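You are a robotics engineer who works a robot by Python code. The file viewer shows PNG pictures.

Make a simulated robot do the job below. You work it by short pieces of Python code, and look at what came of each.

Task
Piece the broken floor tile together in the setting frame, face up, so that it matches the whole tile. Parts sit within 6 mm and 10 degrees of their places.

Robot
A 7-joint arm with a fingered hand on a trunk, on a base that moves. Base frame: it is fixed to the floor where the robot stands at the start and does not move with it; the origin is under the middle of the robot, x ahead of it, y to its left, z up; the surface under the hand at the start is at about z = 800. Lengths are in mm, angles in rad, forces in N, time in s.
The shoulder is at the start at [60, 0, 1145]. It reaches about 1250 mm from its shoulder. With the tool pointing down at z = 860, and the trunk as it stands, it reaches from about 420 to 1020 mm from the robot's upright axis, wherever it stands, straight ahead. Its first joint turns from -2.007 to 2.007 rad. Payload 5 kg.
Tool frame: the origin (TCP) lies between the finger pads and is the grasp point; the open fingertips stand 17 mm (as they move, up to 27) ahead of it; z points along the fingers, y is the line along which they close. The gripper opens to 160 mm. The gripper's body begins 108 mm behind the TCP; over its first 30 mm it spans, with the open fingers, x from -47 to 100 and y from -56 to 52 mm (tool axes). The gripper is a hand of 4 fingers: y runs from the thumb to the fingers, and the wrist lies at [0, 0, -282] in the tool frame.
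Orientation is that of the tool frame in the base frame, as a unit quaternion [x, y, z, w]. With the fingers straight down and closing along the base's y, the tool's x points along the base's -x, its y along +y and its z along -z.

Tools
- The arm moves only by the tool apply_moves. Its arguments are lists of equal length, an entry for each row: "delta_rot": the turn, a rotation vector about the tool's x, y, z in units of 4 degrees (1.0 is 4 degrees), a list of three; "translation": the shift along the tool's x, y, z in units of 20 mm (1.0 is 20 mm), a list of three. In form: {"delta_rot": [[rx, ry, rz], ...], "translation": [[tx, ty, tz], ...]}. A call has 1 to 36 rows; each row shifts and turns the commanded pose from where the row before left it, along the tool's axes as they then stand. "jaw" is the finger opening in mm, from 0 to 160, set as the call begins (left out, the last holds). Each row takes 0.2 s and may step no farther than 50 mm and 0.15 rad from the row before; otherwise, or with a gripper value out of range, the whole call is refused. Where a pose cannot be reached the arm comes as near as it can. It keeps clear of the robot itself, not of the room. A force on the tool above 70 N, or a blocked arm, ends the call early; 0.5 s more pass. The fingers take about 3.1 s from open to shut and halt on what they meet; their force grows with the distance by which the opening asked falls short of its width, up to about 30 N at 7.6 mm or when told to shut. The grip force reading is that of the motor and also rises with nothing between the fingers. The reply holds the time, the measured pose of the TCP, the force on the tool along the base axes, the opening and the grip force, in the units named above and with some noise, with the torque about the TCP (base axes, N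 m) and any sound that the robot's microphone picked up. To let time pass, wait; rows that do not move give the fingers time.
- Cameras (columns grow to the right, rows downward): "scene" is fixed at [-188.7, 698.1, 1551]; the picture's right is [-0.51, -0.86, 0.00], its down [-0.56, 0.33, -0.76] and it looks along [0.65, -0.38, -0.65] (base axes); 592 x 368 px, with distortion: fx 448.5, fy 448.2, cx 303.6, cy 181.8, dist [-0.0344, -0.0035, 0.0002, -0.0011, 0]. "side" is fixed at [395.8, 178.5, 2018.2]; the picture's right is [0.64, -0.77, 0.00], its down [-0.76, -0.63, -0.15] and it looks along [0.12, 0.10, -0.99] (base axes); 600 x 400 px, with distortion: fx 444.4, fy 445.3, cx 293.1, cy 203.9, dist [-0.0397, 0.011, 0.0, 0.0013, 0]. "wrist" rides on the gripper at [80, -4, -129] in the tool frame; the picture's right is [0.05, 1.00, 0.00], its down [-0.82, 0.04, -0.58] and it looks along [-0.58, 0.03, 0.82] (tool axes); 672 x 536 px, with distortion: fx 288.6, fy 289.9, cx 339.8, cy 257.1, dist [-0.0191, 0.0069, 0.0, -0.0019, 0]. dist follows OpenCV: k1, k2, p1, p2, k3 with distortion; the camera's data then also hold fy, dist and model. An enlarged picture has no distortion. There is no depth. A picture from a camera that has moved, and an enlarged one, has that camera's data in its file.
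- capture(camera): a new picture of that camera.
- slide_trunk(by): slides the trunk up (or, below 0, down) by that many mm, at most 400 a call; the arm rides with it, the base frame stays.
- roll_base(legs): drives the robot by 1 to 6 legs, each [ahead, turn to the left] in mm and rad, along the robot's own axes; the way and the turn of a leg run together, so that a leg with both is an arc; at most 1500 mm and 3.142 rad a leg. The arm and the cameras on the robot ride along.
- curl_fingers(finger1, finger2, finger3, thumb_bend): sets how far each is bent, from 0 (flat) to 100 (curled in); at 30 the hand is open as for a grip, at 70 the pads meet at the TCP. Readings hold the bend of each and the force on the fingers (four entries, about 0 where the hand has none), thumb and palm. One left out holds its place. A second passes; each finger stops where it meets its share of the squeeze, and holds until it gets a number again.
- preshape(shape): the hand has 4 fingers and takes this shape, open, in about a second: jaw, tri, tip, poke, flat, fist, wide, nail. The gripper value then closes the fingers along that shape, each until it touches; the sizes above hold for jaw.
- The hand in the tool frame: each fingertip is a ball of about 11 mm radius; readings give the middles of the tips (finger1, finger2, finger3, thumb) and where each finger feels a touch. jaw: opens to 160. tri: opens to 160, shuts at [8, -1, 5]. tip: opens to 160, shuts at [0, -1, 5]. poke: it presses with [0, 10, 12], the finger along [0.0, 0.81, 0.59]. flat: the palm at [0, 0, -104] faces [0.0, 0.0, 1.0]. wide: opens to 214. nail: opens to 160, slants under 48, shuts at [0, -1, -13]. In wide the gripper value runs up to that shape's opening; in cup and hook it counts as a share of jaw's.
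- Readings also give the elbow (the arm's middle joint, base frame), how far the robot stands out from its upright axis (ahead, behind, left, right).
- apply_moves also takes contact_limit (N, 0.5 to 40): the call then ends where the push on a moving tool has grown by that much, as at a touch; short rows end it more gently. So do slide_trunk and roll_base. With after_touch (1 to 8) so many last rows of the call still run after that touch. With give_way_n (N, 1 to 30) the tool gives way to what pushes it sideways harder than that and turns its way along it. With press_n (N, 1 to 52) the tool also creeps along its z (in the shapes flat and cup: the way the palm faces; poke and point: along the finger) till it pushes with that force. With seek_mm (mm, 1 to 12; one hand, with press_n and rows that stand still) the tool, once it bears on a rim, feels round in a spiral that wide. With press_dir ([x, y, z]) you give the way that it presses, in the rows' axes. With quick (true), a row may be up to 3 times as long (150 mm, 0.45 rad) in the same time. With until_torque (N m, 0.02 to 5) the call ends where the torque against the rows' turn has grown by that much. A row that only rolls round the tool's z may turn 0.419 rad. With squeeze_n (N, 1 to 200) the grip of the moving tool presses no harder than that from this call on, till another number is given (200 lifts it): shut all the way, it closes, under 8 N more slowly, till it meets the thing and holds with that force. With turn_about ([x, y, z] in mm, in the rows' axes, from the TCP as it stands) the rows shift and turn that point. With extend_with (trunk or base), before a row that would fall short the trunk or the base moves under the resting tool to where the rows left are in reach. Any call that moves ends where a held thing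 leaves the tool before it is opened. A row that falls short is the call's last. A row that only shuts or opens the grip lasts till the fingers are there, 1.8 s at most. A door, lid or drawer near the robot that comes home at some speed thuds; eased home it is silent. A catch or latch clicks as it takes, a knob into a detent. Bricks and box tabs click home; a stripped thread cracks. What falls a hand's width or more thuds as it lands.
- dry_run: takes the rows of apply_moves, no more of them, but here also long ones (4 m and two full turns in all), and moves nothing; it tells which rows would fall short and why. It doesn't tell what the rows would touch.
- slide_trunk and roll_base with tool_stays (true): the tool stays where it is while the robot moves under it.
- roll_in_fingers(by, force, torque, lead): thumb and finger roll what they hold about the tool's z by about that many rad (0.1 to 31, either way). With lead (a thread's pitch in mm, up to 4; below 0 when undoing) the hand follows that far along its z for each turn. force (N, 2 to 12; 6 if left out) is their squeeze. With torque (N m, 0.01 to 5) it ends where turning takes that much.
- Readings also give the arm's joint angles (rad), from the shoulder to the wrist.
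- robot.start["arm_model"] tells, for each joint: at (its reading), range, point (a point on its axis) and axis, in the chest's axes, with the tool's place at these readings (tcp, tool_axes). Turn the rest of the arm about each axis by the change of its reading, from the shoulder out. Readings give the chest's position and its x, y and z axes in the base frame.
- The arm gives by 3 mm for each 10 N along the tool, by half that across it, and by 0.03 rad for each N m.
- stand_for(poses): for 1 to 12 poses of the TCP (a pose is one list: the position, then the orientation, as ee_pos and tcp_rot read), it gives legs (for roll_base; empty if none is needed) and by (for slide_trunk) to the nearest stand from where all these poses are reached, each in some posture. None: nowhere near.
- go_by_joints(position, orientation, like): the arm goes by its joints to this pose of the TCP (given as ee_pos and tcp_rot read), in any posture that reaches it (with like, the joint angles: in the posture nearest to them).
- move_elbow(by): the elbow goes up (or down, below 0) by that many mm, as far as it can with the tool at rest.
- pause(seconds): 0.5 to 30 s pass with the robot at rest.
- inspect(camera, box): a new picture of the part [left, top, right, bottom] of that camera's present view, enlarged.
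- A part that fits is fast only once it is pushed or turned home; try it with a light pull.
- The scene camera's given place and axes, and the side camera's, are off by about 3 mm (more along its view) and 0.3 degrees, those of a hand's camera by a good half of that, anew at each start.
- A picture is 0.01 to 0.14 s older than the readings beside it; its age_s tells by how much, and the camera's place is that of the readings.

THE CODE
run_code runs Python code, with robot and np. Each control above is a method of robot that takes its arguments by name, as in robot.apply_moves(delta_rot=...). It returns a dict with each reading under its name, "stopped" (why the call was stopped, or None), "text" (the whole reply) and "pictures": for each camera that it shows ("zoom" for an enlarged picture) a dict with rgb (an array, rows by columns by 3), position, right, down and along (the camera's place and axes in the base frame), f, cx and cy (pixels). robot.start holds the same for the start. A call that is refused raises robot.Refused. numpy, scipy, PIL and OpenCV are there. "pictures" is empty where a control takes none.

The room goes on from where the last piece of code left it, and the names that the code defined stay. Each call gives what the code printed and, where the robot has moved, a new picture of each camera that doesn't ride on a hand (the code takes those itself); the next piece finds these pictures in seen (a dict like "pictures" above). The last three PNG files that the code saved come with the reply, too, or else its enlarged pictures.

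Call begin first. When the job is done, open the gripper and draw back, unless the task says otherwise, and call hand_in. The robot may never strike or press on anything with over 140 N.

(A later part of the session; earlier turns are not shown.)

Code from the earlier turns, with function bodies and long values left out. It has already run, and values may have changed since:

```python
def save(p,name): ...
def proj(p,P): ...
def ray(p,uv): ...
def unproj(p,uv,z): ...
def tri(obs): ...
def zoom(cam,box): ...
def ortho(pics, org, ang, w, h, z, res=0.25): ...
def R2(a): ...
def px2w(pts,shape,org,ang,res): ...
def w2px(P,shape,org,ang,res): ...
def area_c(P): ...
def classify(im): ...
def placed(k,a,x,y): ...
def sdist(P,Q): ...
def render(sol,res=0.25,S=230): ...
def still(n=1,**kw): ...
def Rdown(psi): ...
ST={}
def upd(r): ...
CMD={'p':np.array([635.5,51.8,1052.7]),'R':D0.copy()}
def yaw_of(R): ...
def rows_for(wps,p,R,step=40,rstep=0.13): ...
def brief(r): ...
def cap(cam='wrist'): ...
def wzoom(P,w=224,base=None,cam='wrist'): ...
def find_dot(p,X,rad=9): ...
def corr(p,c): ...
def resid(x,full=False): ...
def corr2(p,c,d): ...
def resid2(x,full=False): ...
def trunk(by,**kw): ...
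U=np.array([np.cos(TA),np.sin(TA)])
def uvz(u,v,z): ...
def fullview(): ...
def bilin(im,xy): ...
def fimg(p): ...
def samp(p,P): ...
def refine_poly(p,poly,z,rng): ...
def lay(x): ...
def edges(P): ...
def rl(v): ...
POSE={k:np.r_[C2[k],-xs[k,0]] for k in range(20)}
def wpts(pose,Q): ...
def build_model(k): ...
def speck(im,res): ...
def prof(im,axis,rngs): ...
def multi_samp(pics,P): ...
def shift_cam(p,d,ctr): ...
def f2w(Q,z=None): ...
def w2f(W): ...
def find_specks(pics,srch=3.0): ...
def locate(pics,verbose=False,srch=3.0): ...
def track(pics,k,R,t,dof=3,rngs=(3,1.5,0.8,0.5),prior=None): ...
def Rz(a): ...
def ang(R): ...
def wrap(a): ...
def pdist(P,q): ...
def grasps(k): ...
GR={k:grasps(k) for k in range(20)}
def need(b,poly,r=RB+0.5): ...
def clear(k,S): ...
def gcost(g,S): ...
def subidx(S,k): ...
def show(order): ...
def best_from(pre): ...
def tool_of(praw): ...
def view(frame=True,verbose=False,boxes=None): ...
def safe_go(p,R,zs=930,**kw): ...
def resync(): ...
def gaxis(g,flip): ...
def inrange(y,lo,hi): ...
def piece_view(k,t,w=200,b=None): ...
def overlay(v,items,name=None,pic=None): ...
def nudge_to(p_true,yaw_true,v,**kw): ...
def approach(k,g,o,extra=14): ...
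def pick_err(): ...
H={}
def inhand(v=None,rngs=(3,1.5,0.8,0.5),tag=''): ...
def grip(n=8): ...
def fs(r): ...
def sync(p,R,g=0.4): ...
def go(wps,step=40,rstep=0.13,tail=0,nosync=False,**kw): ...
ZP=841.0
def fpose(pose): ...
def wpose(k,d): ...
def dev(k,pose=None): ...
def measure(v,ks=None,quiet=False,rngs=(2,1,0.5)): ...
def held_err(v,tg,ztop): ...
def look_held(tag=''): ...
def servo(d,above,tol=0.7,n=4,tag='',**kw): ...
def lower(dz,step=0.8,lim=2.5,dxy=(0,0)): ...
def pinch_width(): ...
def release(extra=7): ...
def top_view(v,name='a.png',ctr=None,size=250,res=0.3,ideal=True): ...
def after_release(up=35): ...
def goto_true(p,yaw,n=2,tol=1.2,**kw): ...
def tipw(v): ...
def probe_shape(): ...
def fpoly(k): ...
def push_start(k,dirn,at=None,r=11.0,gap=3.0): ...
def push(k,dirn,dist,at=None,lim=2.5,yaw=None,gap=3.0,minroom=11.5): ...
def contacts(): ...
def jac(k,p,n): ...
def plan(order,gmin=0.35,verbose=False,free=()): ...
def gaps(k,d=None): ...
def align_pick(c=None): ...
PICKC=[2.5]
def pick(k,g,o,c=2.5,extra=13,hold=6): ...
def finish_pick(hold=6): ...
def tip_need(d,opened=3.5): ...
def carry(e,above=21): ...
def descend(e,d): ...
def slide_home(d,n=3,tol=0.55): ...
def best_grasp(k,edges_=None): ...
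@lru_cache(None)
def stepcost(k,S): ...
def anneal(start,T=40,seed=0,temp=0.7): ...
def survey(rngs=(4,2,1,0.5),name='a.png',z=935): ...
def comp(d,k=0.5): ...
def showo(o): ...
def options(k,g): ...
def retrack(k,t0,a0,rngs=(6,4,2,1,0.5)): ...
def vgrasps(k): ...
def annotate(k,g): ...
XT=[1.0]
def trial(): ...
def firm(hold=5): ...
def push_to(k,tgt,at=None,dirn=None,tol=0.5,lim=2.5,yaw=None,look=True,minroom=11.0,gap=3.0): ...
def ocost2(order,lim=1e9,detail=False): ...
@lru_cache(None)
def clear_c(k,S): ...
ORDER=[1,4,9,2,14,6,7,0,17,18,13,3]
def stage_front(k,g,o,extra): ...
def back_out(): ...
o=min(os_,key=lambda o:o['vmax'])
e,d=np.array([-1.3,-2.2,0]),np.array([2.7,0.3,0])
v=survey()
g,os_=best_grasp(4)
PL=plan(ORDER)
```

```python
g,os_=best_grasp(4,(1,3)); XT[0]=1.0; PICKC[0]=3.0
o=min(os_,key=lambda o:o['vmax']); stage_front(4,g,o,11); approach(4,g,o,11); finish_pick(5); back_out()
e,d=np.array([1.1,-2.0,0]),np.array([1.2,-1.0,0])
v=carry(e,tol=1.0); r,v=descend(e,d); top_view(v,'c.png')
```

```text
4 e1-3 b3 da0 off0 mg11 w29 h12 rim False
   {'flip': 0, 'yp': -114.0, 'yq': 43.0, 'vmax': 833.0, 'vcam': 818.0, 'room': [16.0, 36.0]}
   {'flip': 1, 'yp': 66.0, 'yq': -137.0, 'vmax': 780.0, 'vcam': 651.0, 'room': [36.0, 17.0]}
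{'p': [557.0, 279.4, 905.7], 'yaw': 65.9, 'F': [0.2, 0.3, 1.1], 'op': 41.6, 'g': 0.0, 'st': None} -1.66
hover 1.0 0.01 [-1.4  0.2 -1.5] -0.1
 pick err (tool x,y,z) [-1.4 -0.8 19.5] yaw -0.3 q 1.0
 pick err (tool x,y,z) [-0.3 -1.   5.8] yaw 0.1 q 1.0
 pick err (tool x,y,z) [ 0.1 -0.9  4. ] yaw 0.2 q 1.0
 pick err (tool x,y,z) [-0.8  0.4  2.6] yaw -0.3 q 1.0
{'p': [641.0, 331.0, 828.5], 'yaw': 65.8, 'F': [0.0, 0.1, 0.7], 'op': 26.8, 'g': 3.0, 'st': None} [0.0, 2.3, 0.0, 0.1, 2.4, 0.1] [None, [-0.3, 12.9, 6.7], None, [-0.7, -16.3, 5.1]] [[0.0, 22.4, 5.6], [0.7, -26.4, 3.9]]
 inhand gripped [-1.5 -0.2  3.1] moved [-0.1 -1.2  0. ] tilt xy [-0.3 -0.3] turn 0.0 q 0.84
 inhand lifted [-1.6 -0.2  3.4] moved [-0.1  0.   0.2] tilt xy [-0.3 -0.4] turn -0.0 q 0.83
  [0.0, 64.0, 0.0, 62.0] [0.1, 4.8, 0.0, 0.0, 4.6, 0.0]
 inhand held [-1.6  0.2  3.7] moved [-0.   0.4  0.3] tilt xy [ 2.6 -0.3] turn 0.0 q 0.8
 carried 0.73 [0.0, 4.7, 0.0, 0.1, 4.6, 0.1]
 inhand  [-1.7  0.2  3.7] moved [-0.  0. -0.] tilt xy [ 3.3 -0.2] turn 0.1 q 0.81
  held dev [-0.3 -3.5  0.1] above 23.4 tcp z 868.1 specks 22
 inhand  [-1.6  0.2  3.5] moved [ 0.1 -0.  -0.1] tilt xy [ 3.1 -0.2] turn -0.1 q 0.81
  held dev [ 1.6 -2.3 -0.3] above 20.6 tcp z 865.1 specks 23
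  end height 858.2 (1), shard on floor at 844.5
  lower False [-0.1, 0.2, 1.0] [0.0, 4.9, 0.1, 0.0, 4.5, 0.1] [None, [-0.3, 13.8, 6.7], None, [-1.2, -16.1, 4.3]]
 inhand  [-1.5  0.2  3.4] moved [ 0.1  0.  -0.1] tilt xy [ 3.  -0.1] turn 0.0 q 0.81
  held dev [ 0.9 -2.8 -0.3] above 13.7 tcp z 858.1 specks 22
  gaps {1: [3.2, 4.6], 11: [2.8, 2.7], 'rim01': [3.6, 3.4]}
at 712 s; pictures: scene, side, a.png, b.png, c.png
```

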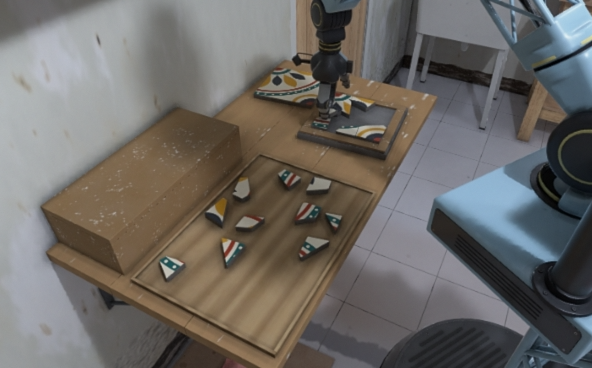

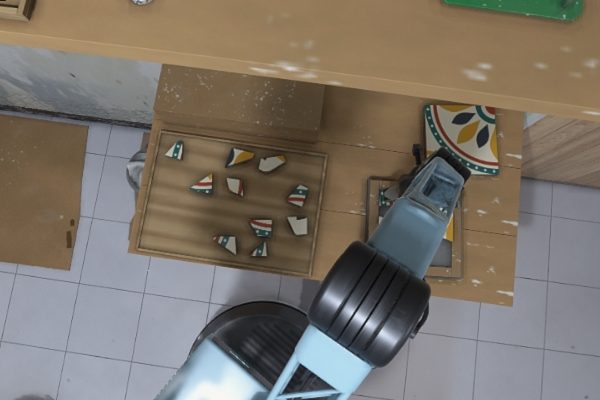

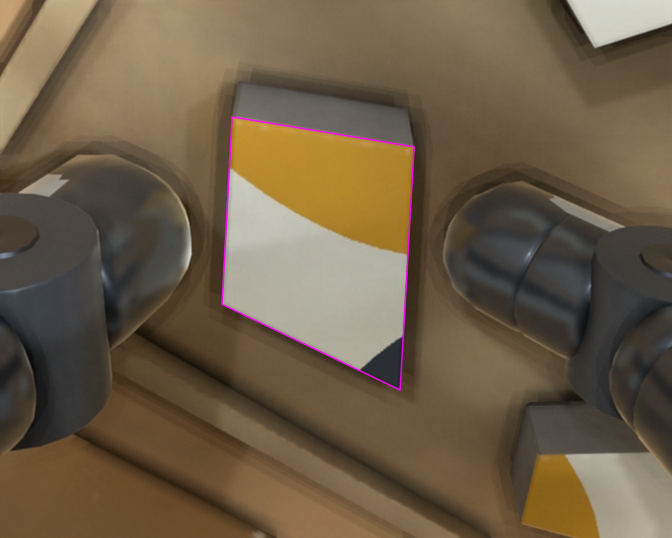

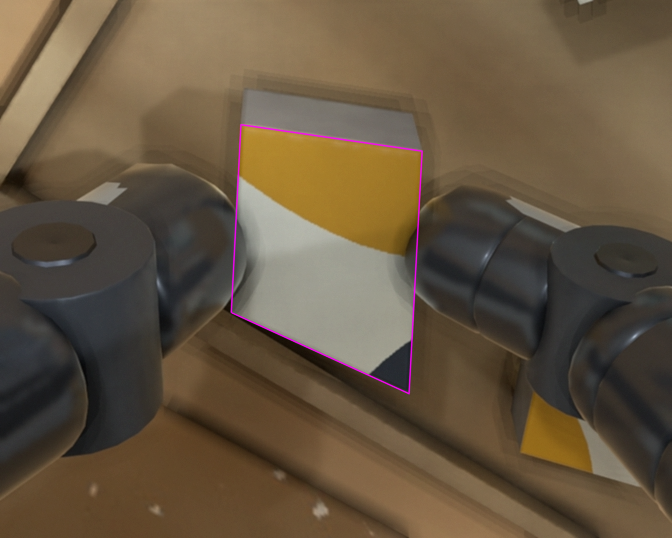

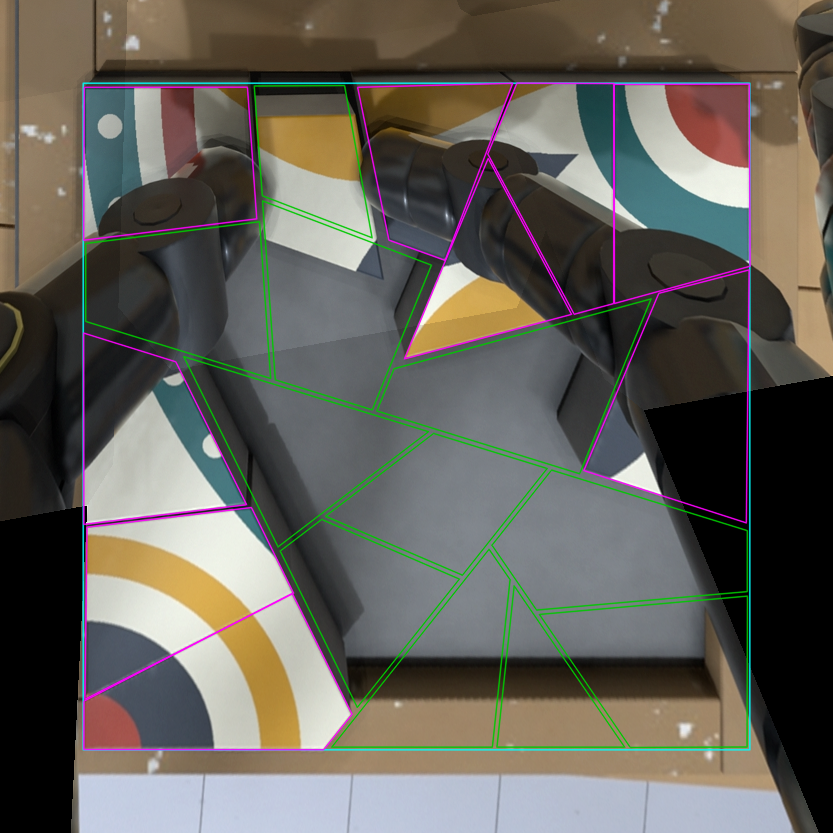

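```python
r=lower(1.2,step=0.4,lim=1.8); v=look_held(); release(6); v=after_release()
```

```text
lower False [0.2, -0.3, 0.2] [0.0, 5.2, 0.0, 0.0, 4.7, 0.1] [None, [-0.1, 12.9, 8.4], None, [-0.9, -15.5, 4.4]]
 inhand  [-1.5  0.2  3.4] moved [ 0. -0. -0.] tilt xy [ 3. -0.] turn 0.0 q 0.81
  held dev [ 0.9 -2.8 -0.3] above 13.7 tcp z 858.1 specks 22
  release 28.0 [0.0, 0.2, 0.1, 0.0, 0.1, 0.0] [0.0, 0.9, 0.0] []
 laid 4 [ 0.2 -2.3 -0.5] dz 0.3 tilt 0.3 q 1.00 specks 26
at 716 s; pictures: scene, side, a.png
```

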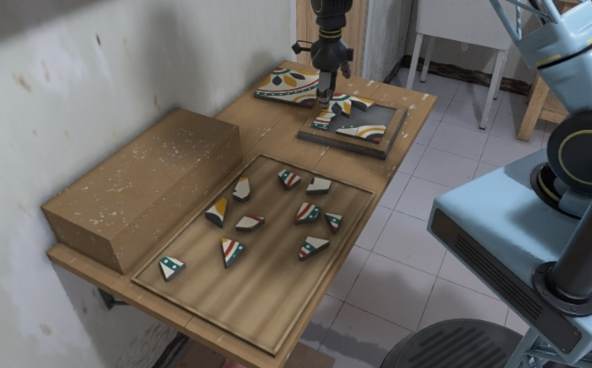

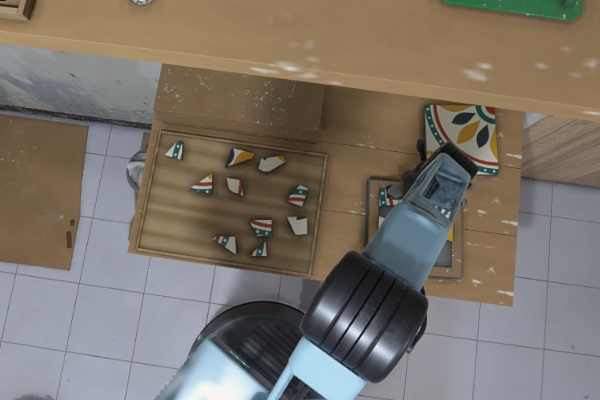

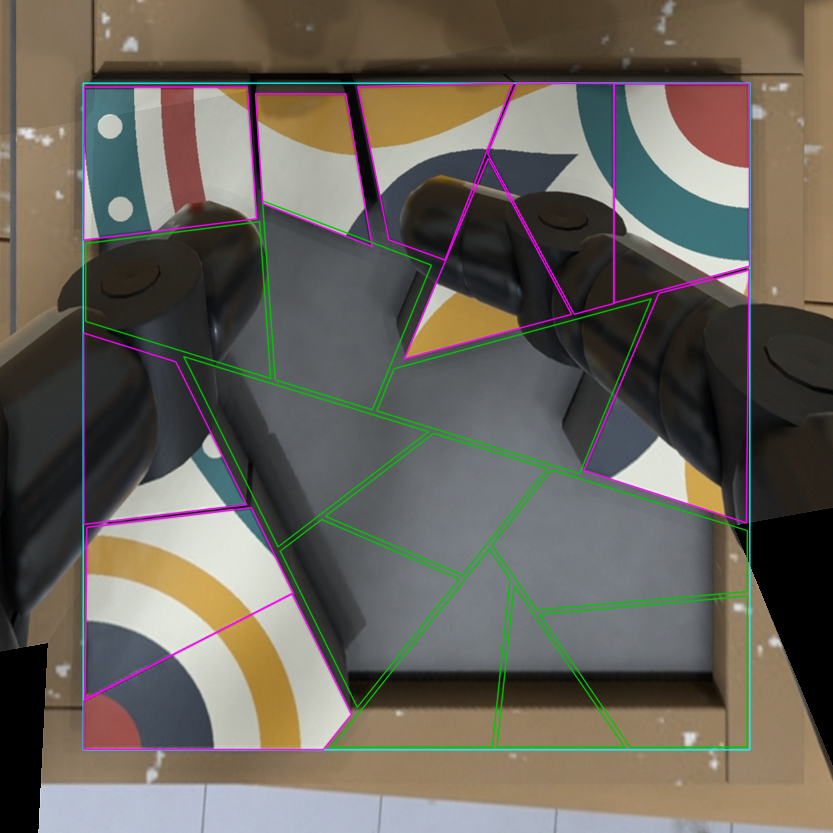

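```python
v=push_to(4,(1.7,0.9))
g,os_=best_grasp(9); PL=plan(ORDER,verbose=True)
```

```text
push_to 4 from [ 0.2 -2.4 -0.5] start [-43.2  48.8] room 11.5
   [ 0.2 -2.4 -0.5] left 3.6 free 2.4 seen specks 13
   [ 1.2 -0.5 -0. ] left 1.5 free -0.5 seen specks 11
   [1.9 0.8 0.6] left 0.0 free -0.6 seen specks 15
   11 moved [0.  1.3 0. ] now [-0.6  0.8 -0.1] q0.98
 survey specks 34 missed [19, 8] {11: [-0.6, 0.8, -0.1], 16: [0.8, 0.5, 0.1], 12: [2.1, 0.9, -0.1], 5: [0.2, 1.1, -0.7], 19: [-0.7, -0.7, -0.1], 8: [0.1, -1.7, -0.4], 10: [-0.6, -2.1, -0.1], 15: [2.7, 1.3, -0.5], 1: [2.9, 0.2, 1.3], 4: [2.0, 0.7, 0.7]}
9 e0-2 b2 da0 off0 mg8 w54 h0 rim True
   {'flip': 0, 'yp': 107.0, 'yq': -142.0, 'vmax': 729.0, 'vcam': 642.0, 'room': [18.0, 42.0]}
   {'flip': 1, 'yp': -73.0, 'yq': 38.0, 'vmax': 785.0, 'vcam': 687.0, 'room': [42.0, 19.0]}
9 final [-0.5 -0.  -0. ] entry [ 2.  -0.5] clear 3.0
2 final [ 0.7  0.6 -0. ] entry [-3.4 -2.4] clear 3.0
14 final [-0. -0. -0.] entry [0.  0.6] clear 2.0
6 final [-0.4  1.1 -0. ] entry [ 2.5 -2.6] clear 3.0
7 final [-1.3  1.7 -0. ] entry [-0.2 -0.8] clear 3.0
0 final [-0.1 -0.  -0. ] entry [ 1.7 -1.3] clear 3.0
17 final [-1.8 -0.5 -0. ] entry [3.  1.8] clear 2.8
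18 final [-2.1 -0.  -0. ] entry [0. 2.] clear 3.0
13 final [-0.  -0.5 -0. ] entry [-2.   2.6] clear 3.0
3 final [-0.6 -0.  -0. ] entry [-1.3  0.3] clear 2.3
at 735 s; pictures: scene, side, a.png
```

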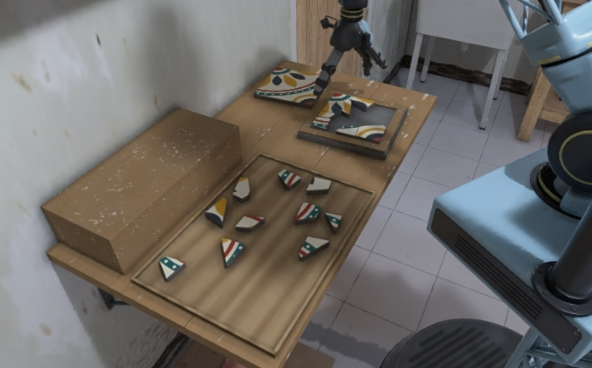

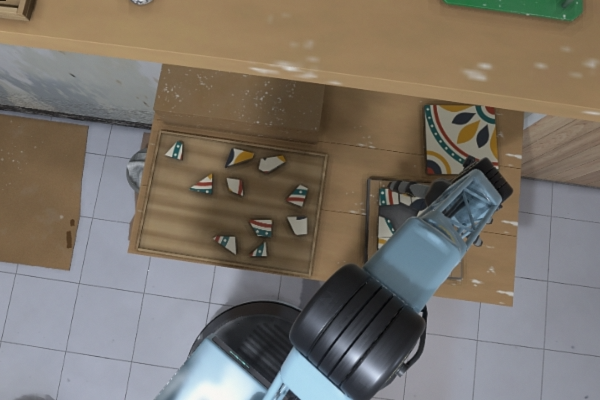

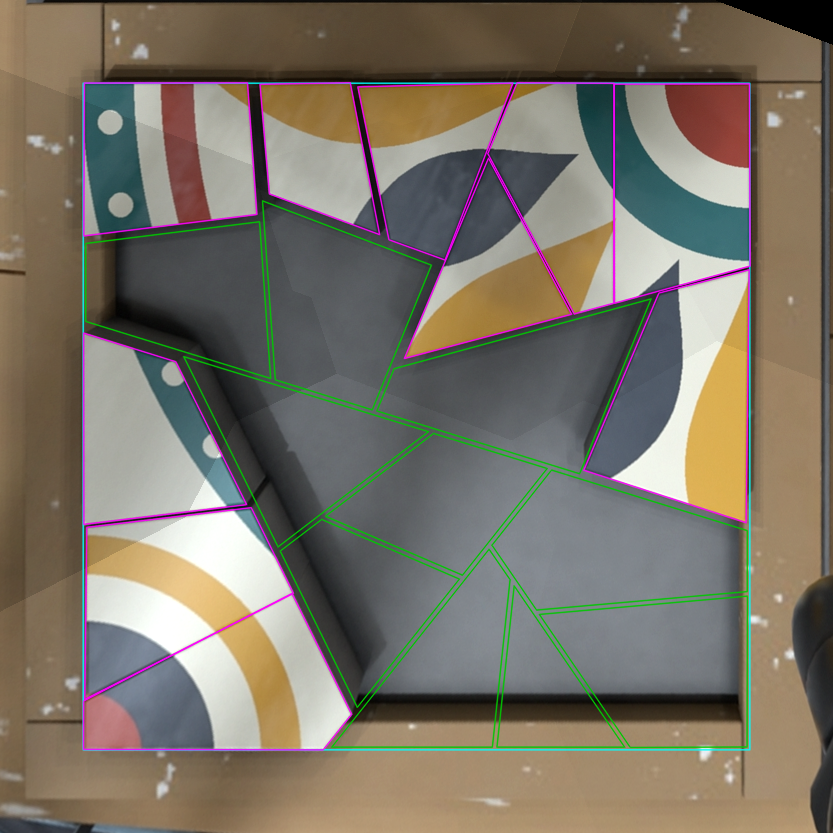

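```python
XT[0]=1.0; pick(9,g,os_[0],c=2.8,extra=12,hold=5)
e,d=np.array([3.0,-0.6,0]),np.array([-0.1,1.2,0])
v=carry(e,tol=1.1); r,v=descend(e,d); top_view(v,'c.png')
```

```text
hover 0.99 0.01 [-0.5 -0.6 -1.5] -0.1
 pick err (tool x,y,z) [ 1.2  1.2 20.7] yaw 0.0 q 0.99
 pick err (tool x,y,z) [ 0.2 -0.6  6. ] yaw 0.0 q 0.99
 pick err (tool x,y,z) [-0.6  0.2  2.9] yaw -0.0 q 0.99
{'p': [568.7, 297.4, 828.7], 'yaw': 106.6, 'F': [0.6, -1.0, 0.5], 'op': 49.9, 'g': 3.2, 'st': None} [0.0, 2.8, 0.2, 0.0, 2.9, 0.1] [None, [0.1, 26.4, 5.9], None, [0.0, -27.2, 5.0]] [[-0.6, 34.6, 5.5], [0.0, -39.0, 3.7]]
 inhand gripped [-0.9  3.   3.4] moved [0.1 0.1 0. ] tilt xy [ 0.4 -0. ] turn 0.0 q 0.91
 inhand lifted [-1.   3.   3.5] moved [-0.   0.   0.1] tilt xy [0.5 0.1] turn 0.0 q 0.83
  [4.0, 58.0, 0.0, 57.0] [0.1, 4.7, 0.1, 0.0, 4.6, 0.1]
 inhand held [-1.   2.9  3.3] moved [-0.  -0.1 -0.2] tilt xy [0.2 0.1] turn 0.0 q 0.82
 carried 0.789 [0.0, 4.8, 0.0, 0.1, 4.7, 0.1]
 inhand  [-1.   2.9  3.3] moved [-0.  0.  0.] tilt xy [0.2 0.1] turn 0.0 q 0.87
  held dev [1.1 0.2 0.1] above 22.7 tcp z 867.1 specks 17
 inhand  [-1.   2.9  3.3] moved [-0. -0.  0.] tilt xy [0.2 0.2] turn -0.0 q 0.86
  held dev [ 2.7 -0.4  0.1] above 21.6 tcp z 865.9 specks 18
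  end height 849.2 (rim), shard on floor at 844.3
  lower False [0.5, 0.0, -1.4] [0.1, 4.8, 0.0, 0.0, 4.7, 0.0] [None, [-0.1, 25.4, 5.9], None, [-0.2, -27.7, 5.1]]
 inhand  [-1.   2.9  3.3] moved [ 0. -0. -0.] tilt xy [0.1 0.2] turn 0.0 q 0.88
  held dev [ 3.2 -0.7  0.1] above 5.5 tcp z 849.8 specks 14
  gaps {11: [3.3, 3.5], 10: [3.8, 3.9], 'rim-10': [3.9, 3.9]}
at 772 s; pictures: scene, side, a.png, b.png, c.png
```

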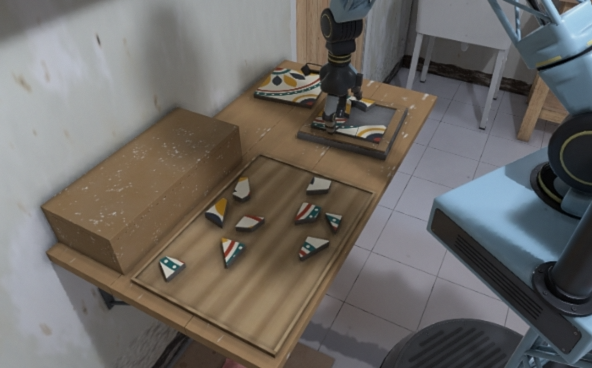

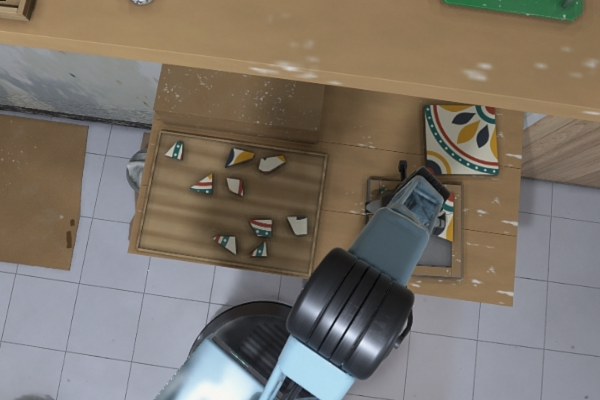

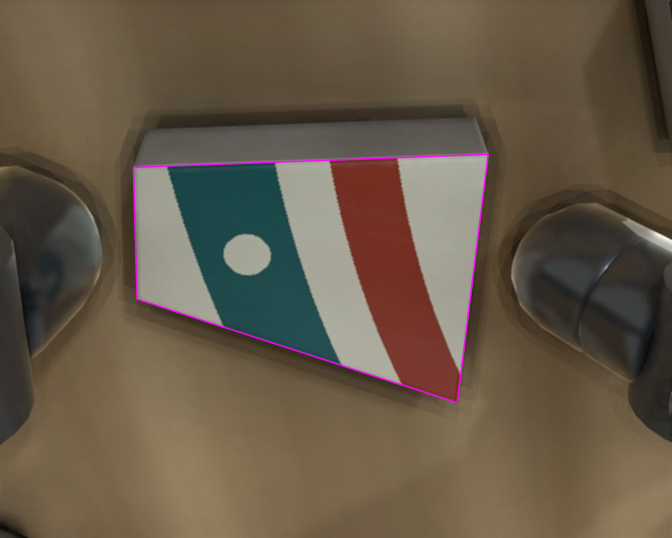

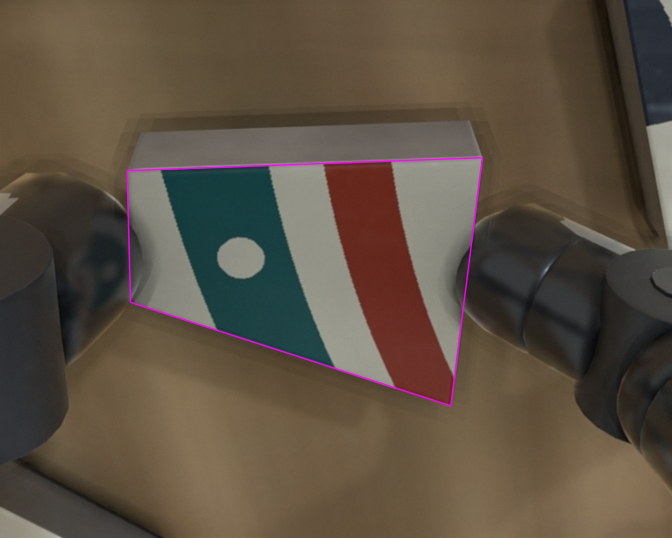

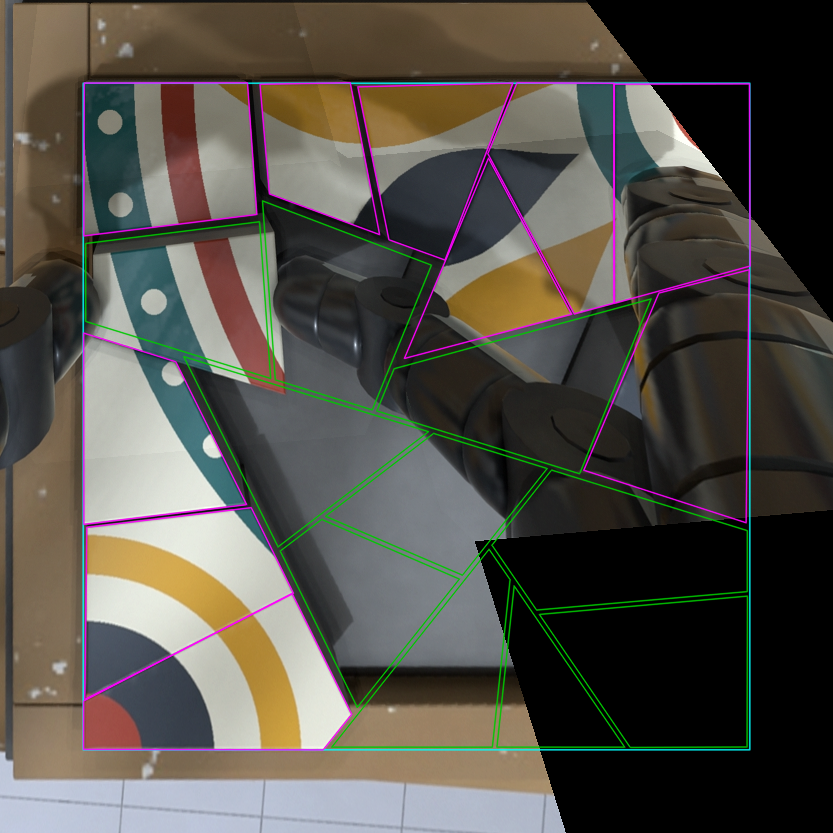

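```python
H['above']=4.6
slide_home(np.array([-0.3,0.8,0]),tol=0.7); release(); v=after_release(); v=survey()
ORDER=[14,2,6,7,0,17,18,13,3]; PL=plan(ORDER,verbose=True); print(gaps(14,PL[14]['e']))
g,os_=best_grasp(14)
```

```text
inhand  [-0.9  2.9  3.3] moved [ 0.  0. -0.] tilt xy [0.2 0.1] turn 0.0 q 0.9
  held dev [0.3 0.3 0.1] above 4.3 tcp z 848.6 specks 13
 inhand  [-0.9  2.9  3.3] moved [-0.  0. -0.] tilt xy [0.2 0.1] turn 0.0 q 0.9
  held dev [-0.2  1.4  0.1] above 5.3 tcp z 849.6 specks 14
  gaps {11: [0.9, 1.0], 10: [4.8, 4.9], 'rim-10': [0.5, 0.5]}
  release 57.0 [0.0, 0.0, 0.0, 0.0, 0.0, 0.1] [-0.2, 0.1, -1.1] []
 laid 9 [-0.1  1.2 -0.2] dz -0.7 tilt 0.4 q 1.00 specks 23
 survey specks 34 missed [] {11: [-0.6, 0.9, -0.1], 16: [0.8, 0.5, 0.1], 12: [2.1, 0.9, -0.1], 5: [0.1, 1.2, -0.7], 19: [-0.7, -0.7, -0.1], 8: [0.1, -1.7, -0.4], 10: [-0.6, -2.1, -0.1], 15: [2.7, 1.3, -0.4], 1: [2.9, 0.2, 1.3], 4: [1.9, 0.8, 0.6], 9: [-0.1, 1.4, -0.2]}
14 final [-1.3  2.9 -0.2] entry [ 0.9 -0.1] clear 2.3
2 final [-0.   1.2 -0. ] entry [-2.1 -1.1] clear 2.2
6 final [-0.   1.5 -0. ] entry [ 1.7 -1. ] clear 3.0
7 final [-0.9  2.1 -0. ] entry [ 0.  -0.5] clear 3.0
0 final [-0.1 -0.  -0. ] entry [ 1.4 -0.6] clear 3.0
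17 final [-1.8 -0.5 -0. ] entry [3.  1.7] clear 2.7
18 final [-2.1 -0.  -0. ] entry [0.1 2. ] clear 3.0
13 final [-0.  -0.5 -0. ] entry [-2.   2.6] clear 3.0
3 final [-0.6 -0.  -0. ] entry [-1.3  0.3] clear 2.3
{1: [2.4, 2.9], 4: [2.3, 2.9], 9: [2.3, 2.3], 11: [3.0, 3.0], 15: [2.3, 2.4]}
14 e0-2 b2 da0 off0 mg10 w48 h12 rim False
   {'flip': 0, 'yp': 132.0, 'yq': -253.0, 'vmax': 643.0, 'vcam': 605.0, 'room': [33.0, 50.0]}
   {'flip': 1, 'yp': -48.0, 'yq': -73.0, 'vmax': 701.0, 'vcam': 558.0, 'room': [50.0, 34.0]}
at 780 s; pictures: scene, side, a.png
```

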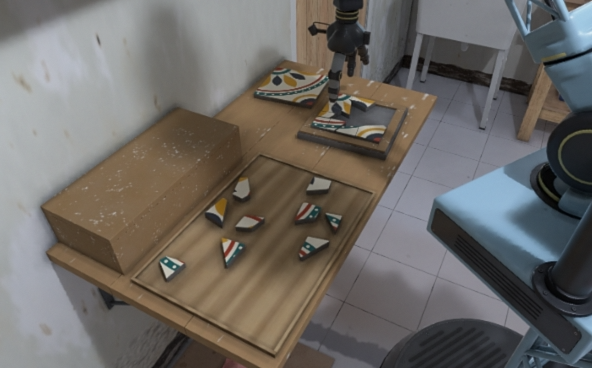

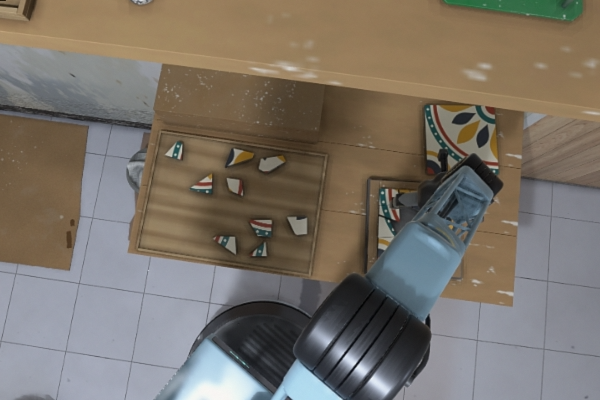

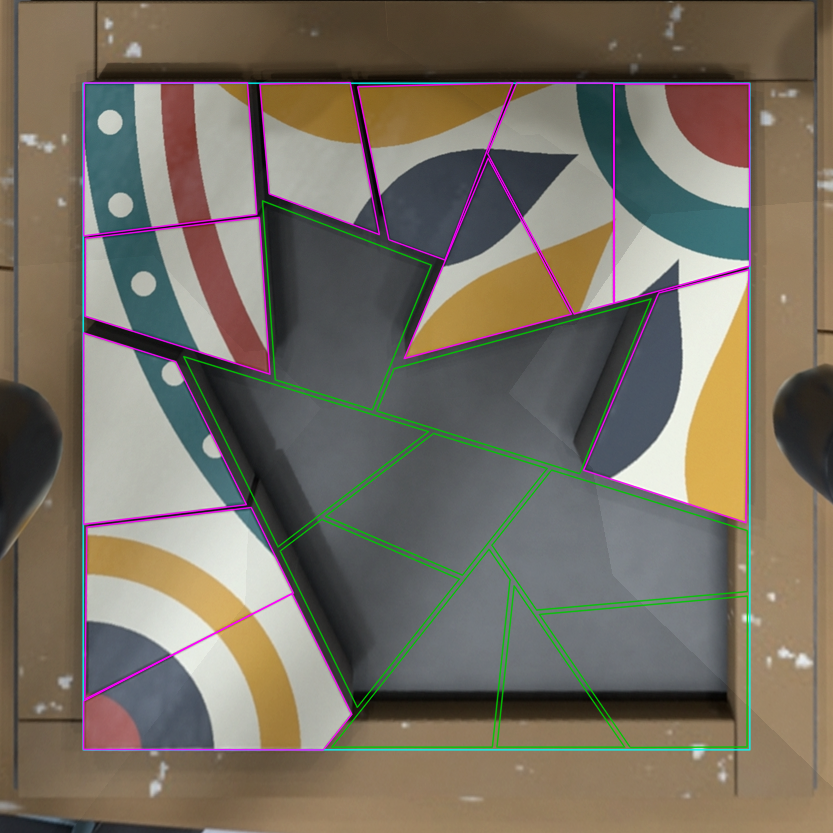

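```python
XT[0]=1.0; pick(14,g,os_[1],c=3.3,extra=12,hold=5)
e=np.array([1.0,-0.3,0]); v=carry(e,above=19.5,tol=0.7); print(gaps(14,H['d'])); top_view(v,'c.png')
```

```text
hover 0.99 0.02 [ 1.7 -1.3 -0.8] -0.0
 pick err (tool x,y,z) [ 0.9  1.9 20.6] yaw -0.2 q 0.99
 pick err (tool x,y,z) [1.4 0.7 6.7] yaw 0.3 q 0.99
 pick err (tool x,y,z) [-0.1 -0.7  3.9] yaw -0.1 q 0.99
{'p': [507.6, 245.0, 830.1], 'yaw': -47.5, 'F': [0.3, -0.3, 0.4], 'op': 44.2, 'g': 2.5, 'st': None} [0.0, 3.0, 0.0, 0.0, 3.1, 0.0] [None, [1.0, 22.5, 6.7], None, [0.2, -26.5, 4.8]] [[0.5, 30.6, 6.8], [-0.3, -37.7, 4.1]]
 inhand gripped [0.2 1.  4.3] moved [-0.1 -0.1 -0.1] tilt xy [ 0.3 -0.3] turn 0.1 q 0.88
 inhand lifted [0.2 1.  4.5] moved [-0.   0.   0.3] tilt xy [-0.1 -0.5] turn -0.0 q 0.89
  [1.0, 60.0, 0.0, 58.0] [0.0, 4.8, 0.1, 0.1, 4.5, 0.0]
 inhand held [0.2 1.1 4.4] moved [ 0.   0.  -0.1] tilt xy [-0.5 -0.5] turn -0.0 q 0.88
 carried -0.211 [0.0, 4.5, 0.1, 0.0, 4.4, 0.0]
 inhand  [0.2 1.1 4.5] moved [0.1 0.1 0.1] tilt xy [-0.4 -0.7] turn -0.0 q 0.88
  held dev [ 0.5 -1.5 -0.1] above 20.7 tcp z 866.2 specks 17
 inhand  [0.2 1.1 4.5] moved [-0.  0.  0.] tilt xy [-0.5 -0.7] turn -0.0 q 0.89
  held dev [ 0.  -0.2 -0. ] above 20.6 tcp z 866.1 specks 17
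 inhand  [0.3 1.1 4.5] moved [ 0. -0. -0.] tilt xy [-0.5 -0.7] turn 0.0 q 0.89
  held dev [ 1.6 -0.5 -0.1] above 19.1 tcp z 864.6 specks 16
{1: [2.5, 2.9], 4: [2.6, 3.0], 9: [3.0, 2.9], 11: [3.5, 3.5], 15: [1.5, 1.7]}
at 800 s; pictures: scene, side, a.png, b.png, c.png
```

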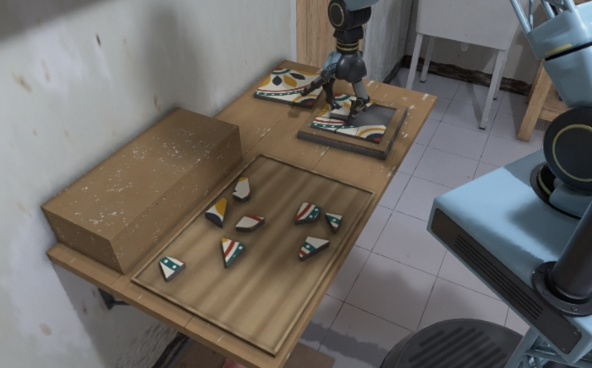

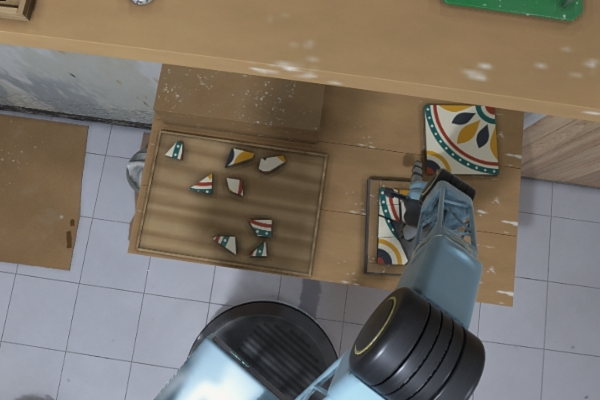

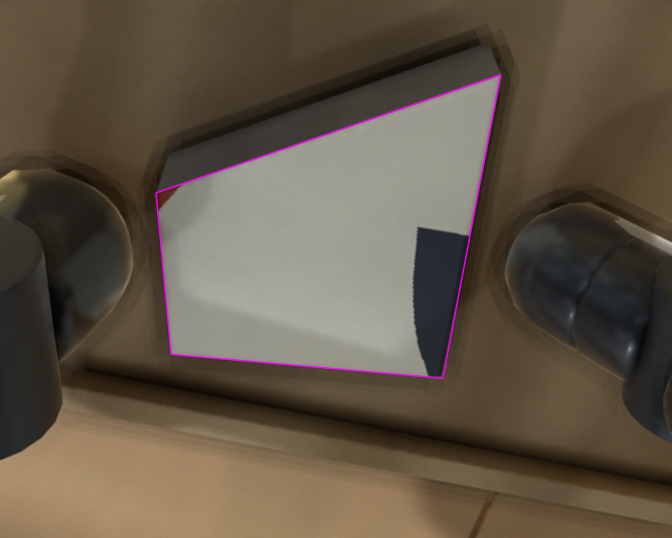

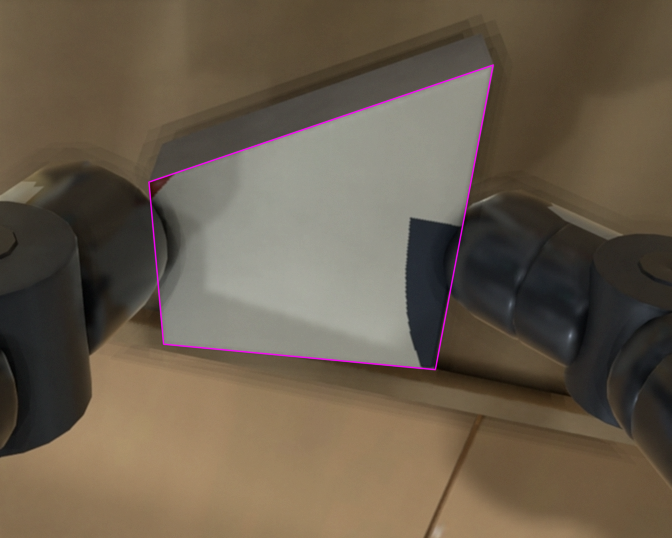

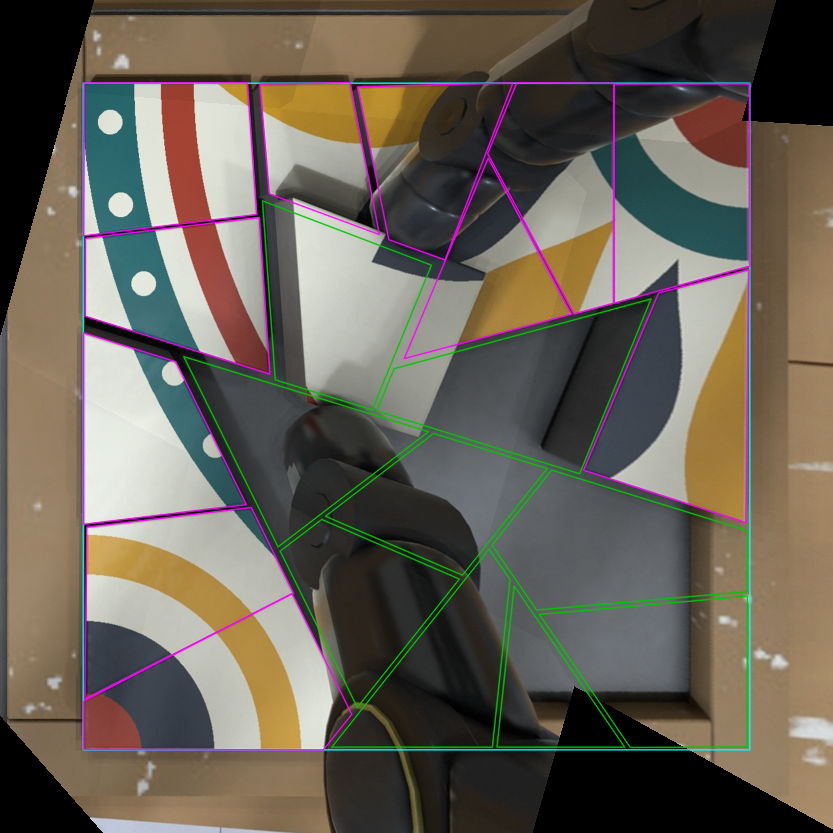

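```python
r,v=descend(e,e); print(H['tilt'],H['t'][2]-ZP)
```

```text
end height 858.2 (4), shard on floor at 845.5
  lower False [0.4, -0.5, -0.8] [0.0, 4.7, 0.0, 0.0, 4.5, 0.0] [None, [-0.5, 22.3, 7.5], None, [0.2, -25.7, 6.9]]
 inhand  [0.3 1.1 4.4] moved [ 0. -0. -0.] tilt xy [-0.5 -0.6] turn -0.0 q 0.88
  held dev [ 1.6 -0.6 -0. ] above 12.1 tcp z 857.5 specks 14
  gaps {1: [2.6, 3.0], 4: [2.7, 3.1], 9: [3.1, 2.9], 11: [3.6, 3.6], 15: [1.4, 1.6]}
[-0.51710402 -0.63377155] 12.06579976874798
at 802 s; pictures: scene, side, 1857_zoom.png, 1858_zoom.png, 1859_zoom.png
```

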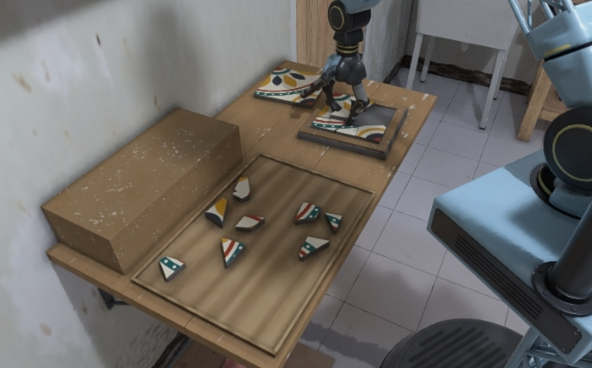

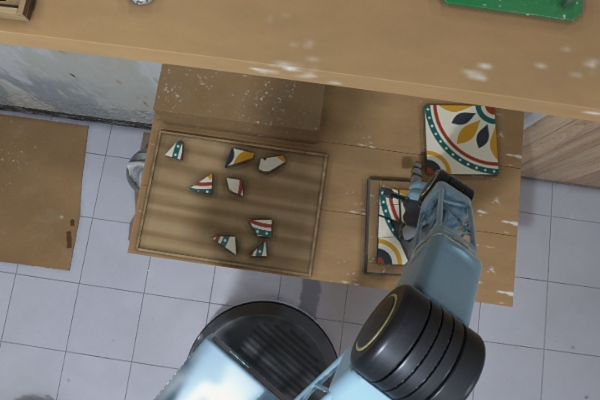

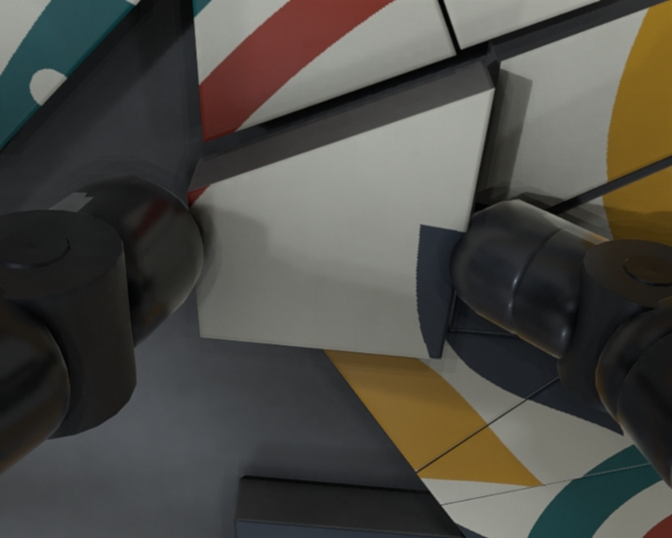

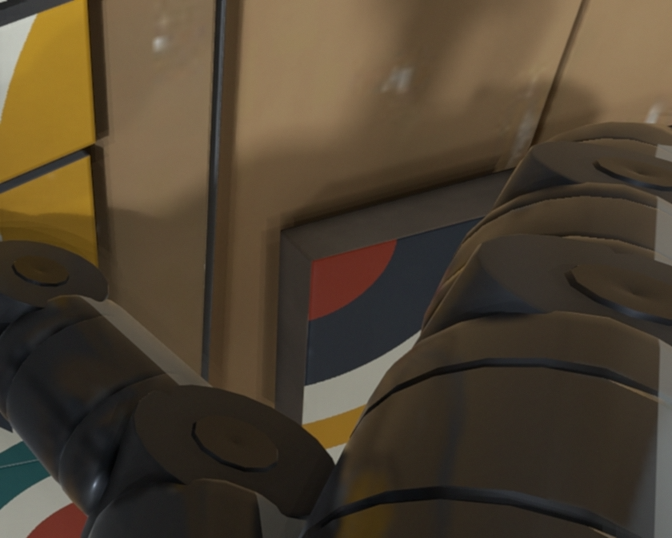

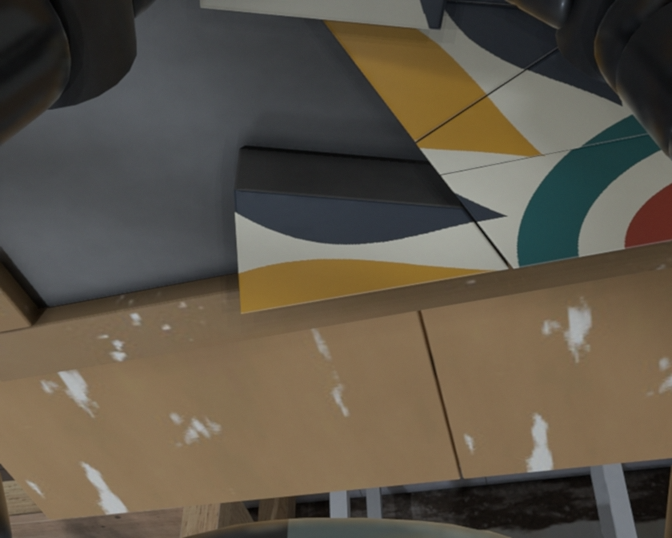

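```python
release(6); v=after_release()
if H['rest'][2]>0.5 and abs(H['rest'][1][2]-ZP)<1.5: v=push_to(14,(-0.2,2.0))
```

```text
release 48.3 [0.1, 0.0, 0.0, 0.0, 0.0, 0.1] [-1.3, -0.3, 0.6] []
 laid 14 [ 2.3 -0.5  1.1] dz -0.2 tilt 0.2 q 0.99 specks 21
push_to 14 from [ 2.3 -0.5  1.1] start [6.6 9.6] room 10.2
  no room
at 806 s; pictures: scene, side, a.png
```

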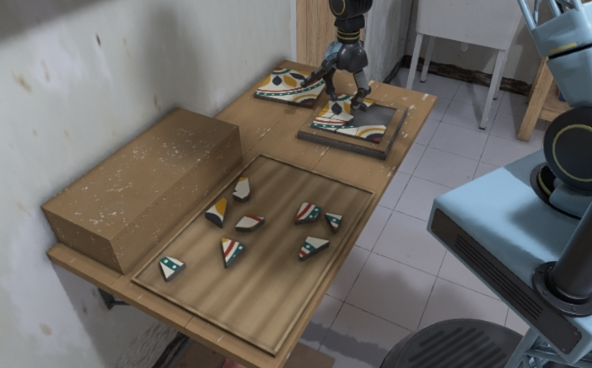

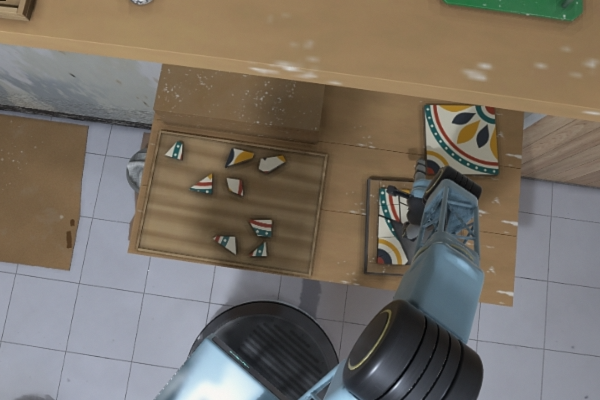

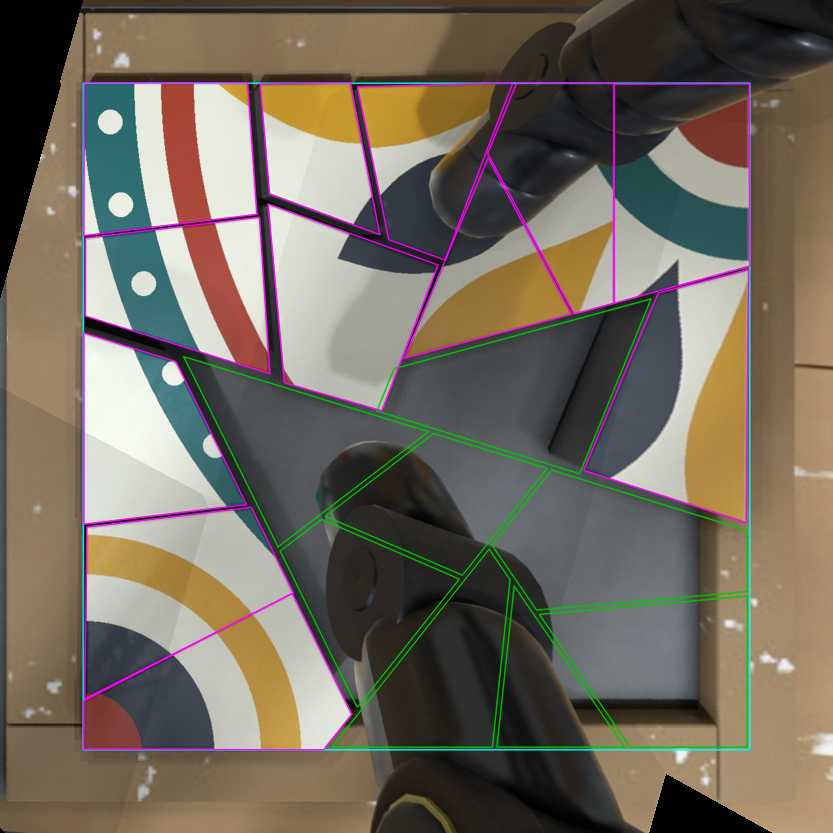

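```python
push_to(14,(1.9,1.5),dirn=(-0.1,1),look=False)
P_=fpoly(14); c_=P_[np.argmin(P_[:,1])]; at=c_+np.array([0.38,0.92])*4+np.array([-0.92,0.38])*8; print(c_,at)
v=push_to(14,dev(14)[:2]+np.array([-0.92,0.38])*1.4,at=at,dirn=(-0.92,0.38))
if v is None: v=survey()
```

```text
push_to 14 from [ 2.3 -0.5  1.1] start [-21.5  -8.6] room 31.0
   [ 2.3 -0.6  1.3] left 2.1 free 2.1 seen specks 9
   [2.3 0.3 1.5] left 1.2 free -0.4 seen specks 9
   [2.3 0.3 1.5] left 1.2 free -1.3 UNSEEN specks 9
[-10.23496577   2.58702714] [-16.07496577   9.30702714]
push_to 14 from [2.3 0.3 1.5] start [3.3 1.6] room 17.1
   [2.3 1.2 1.6] left 1.1 free 5.3 seen specks 14
   [1.7 1.4 0.8] left 0.5 free -0.6 seen specks 14
 survey specks 37 missed [] {11: [-0.6, 0.9, -0.1], 16: [0.7, 0.5, 0.1], 12: [2.1, 0.9, -0.1], 5: [0.1, 1.1, -0.6], 19: [-0.7, -0.7, -0.1], 8: [0.1, -1.6, -0.4], 10: [-0.6, -2.1, -0.1], 15: [2.6, 1.3, -0.5], 1: [2.9, 0.2, 1.3], 4: [2.0, 0.7, 0.7], 9: [-0.2, 1.4, -0.2], 14: [1.7, 1.5, 0.8]}
at 835 s; pictures: scene, side, a.png
```

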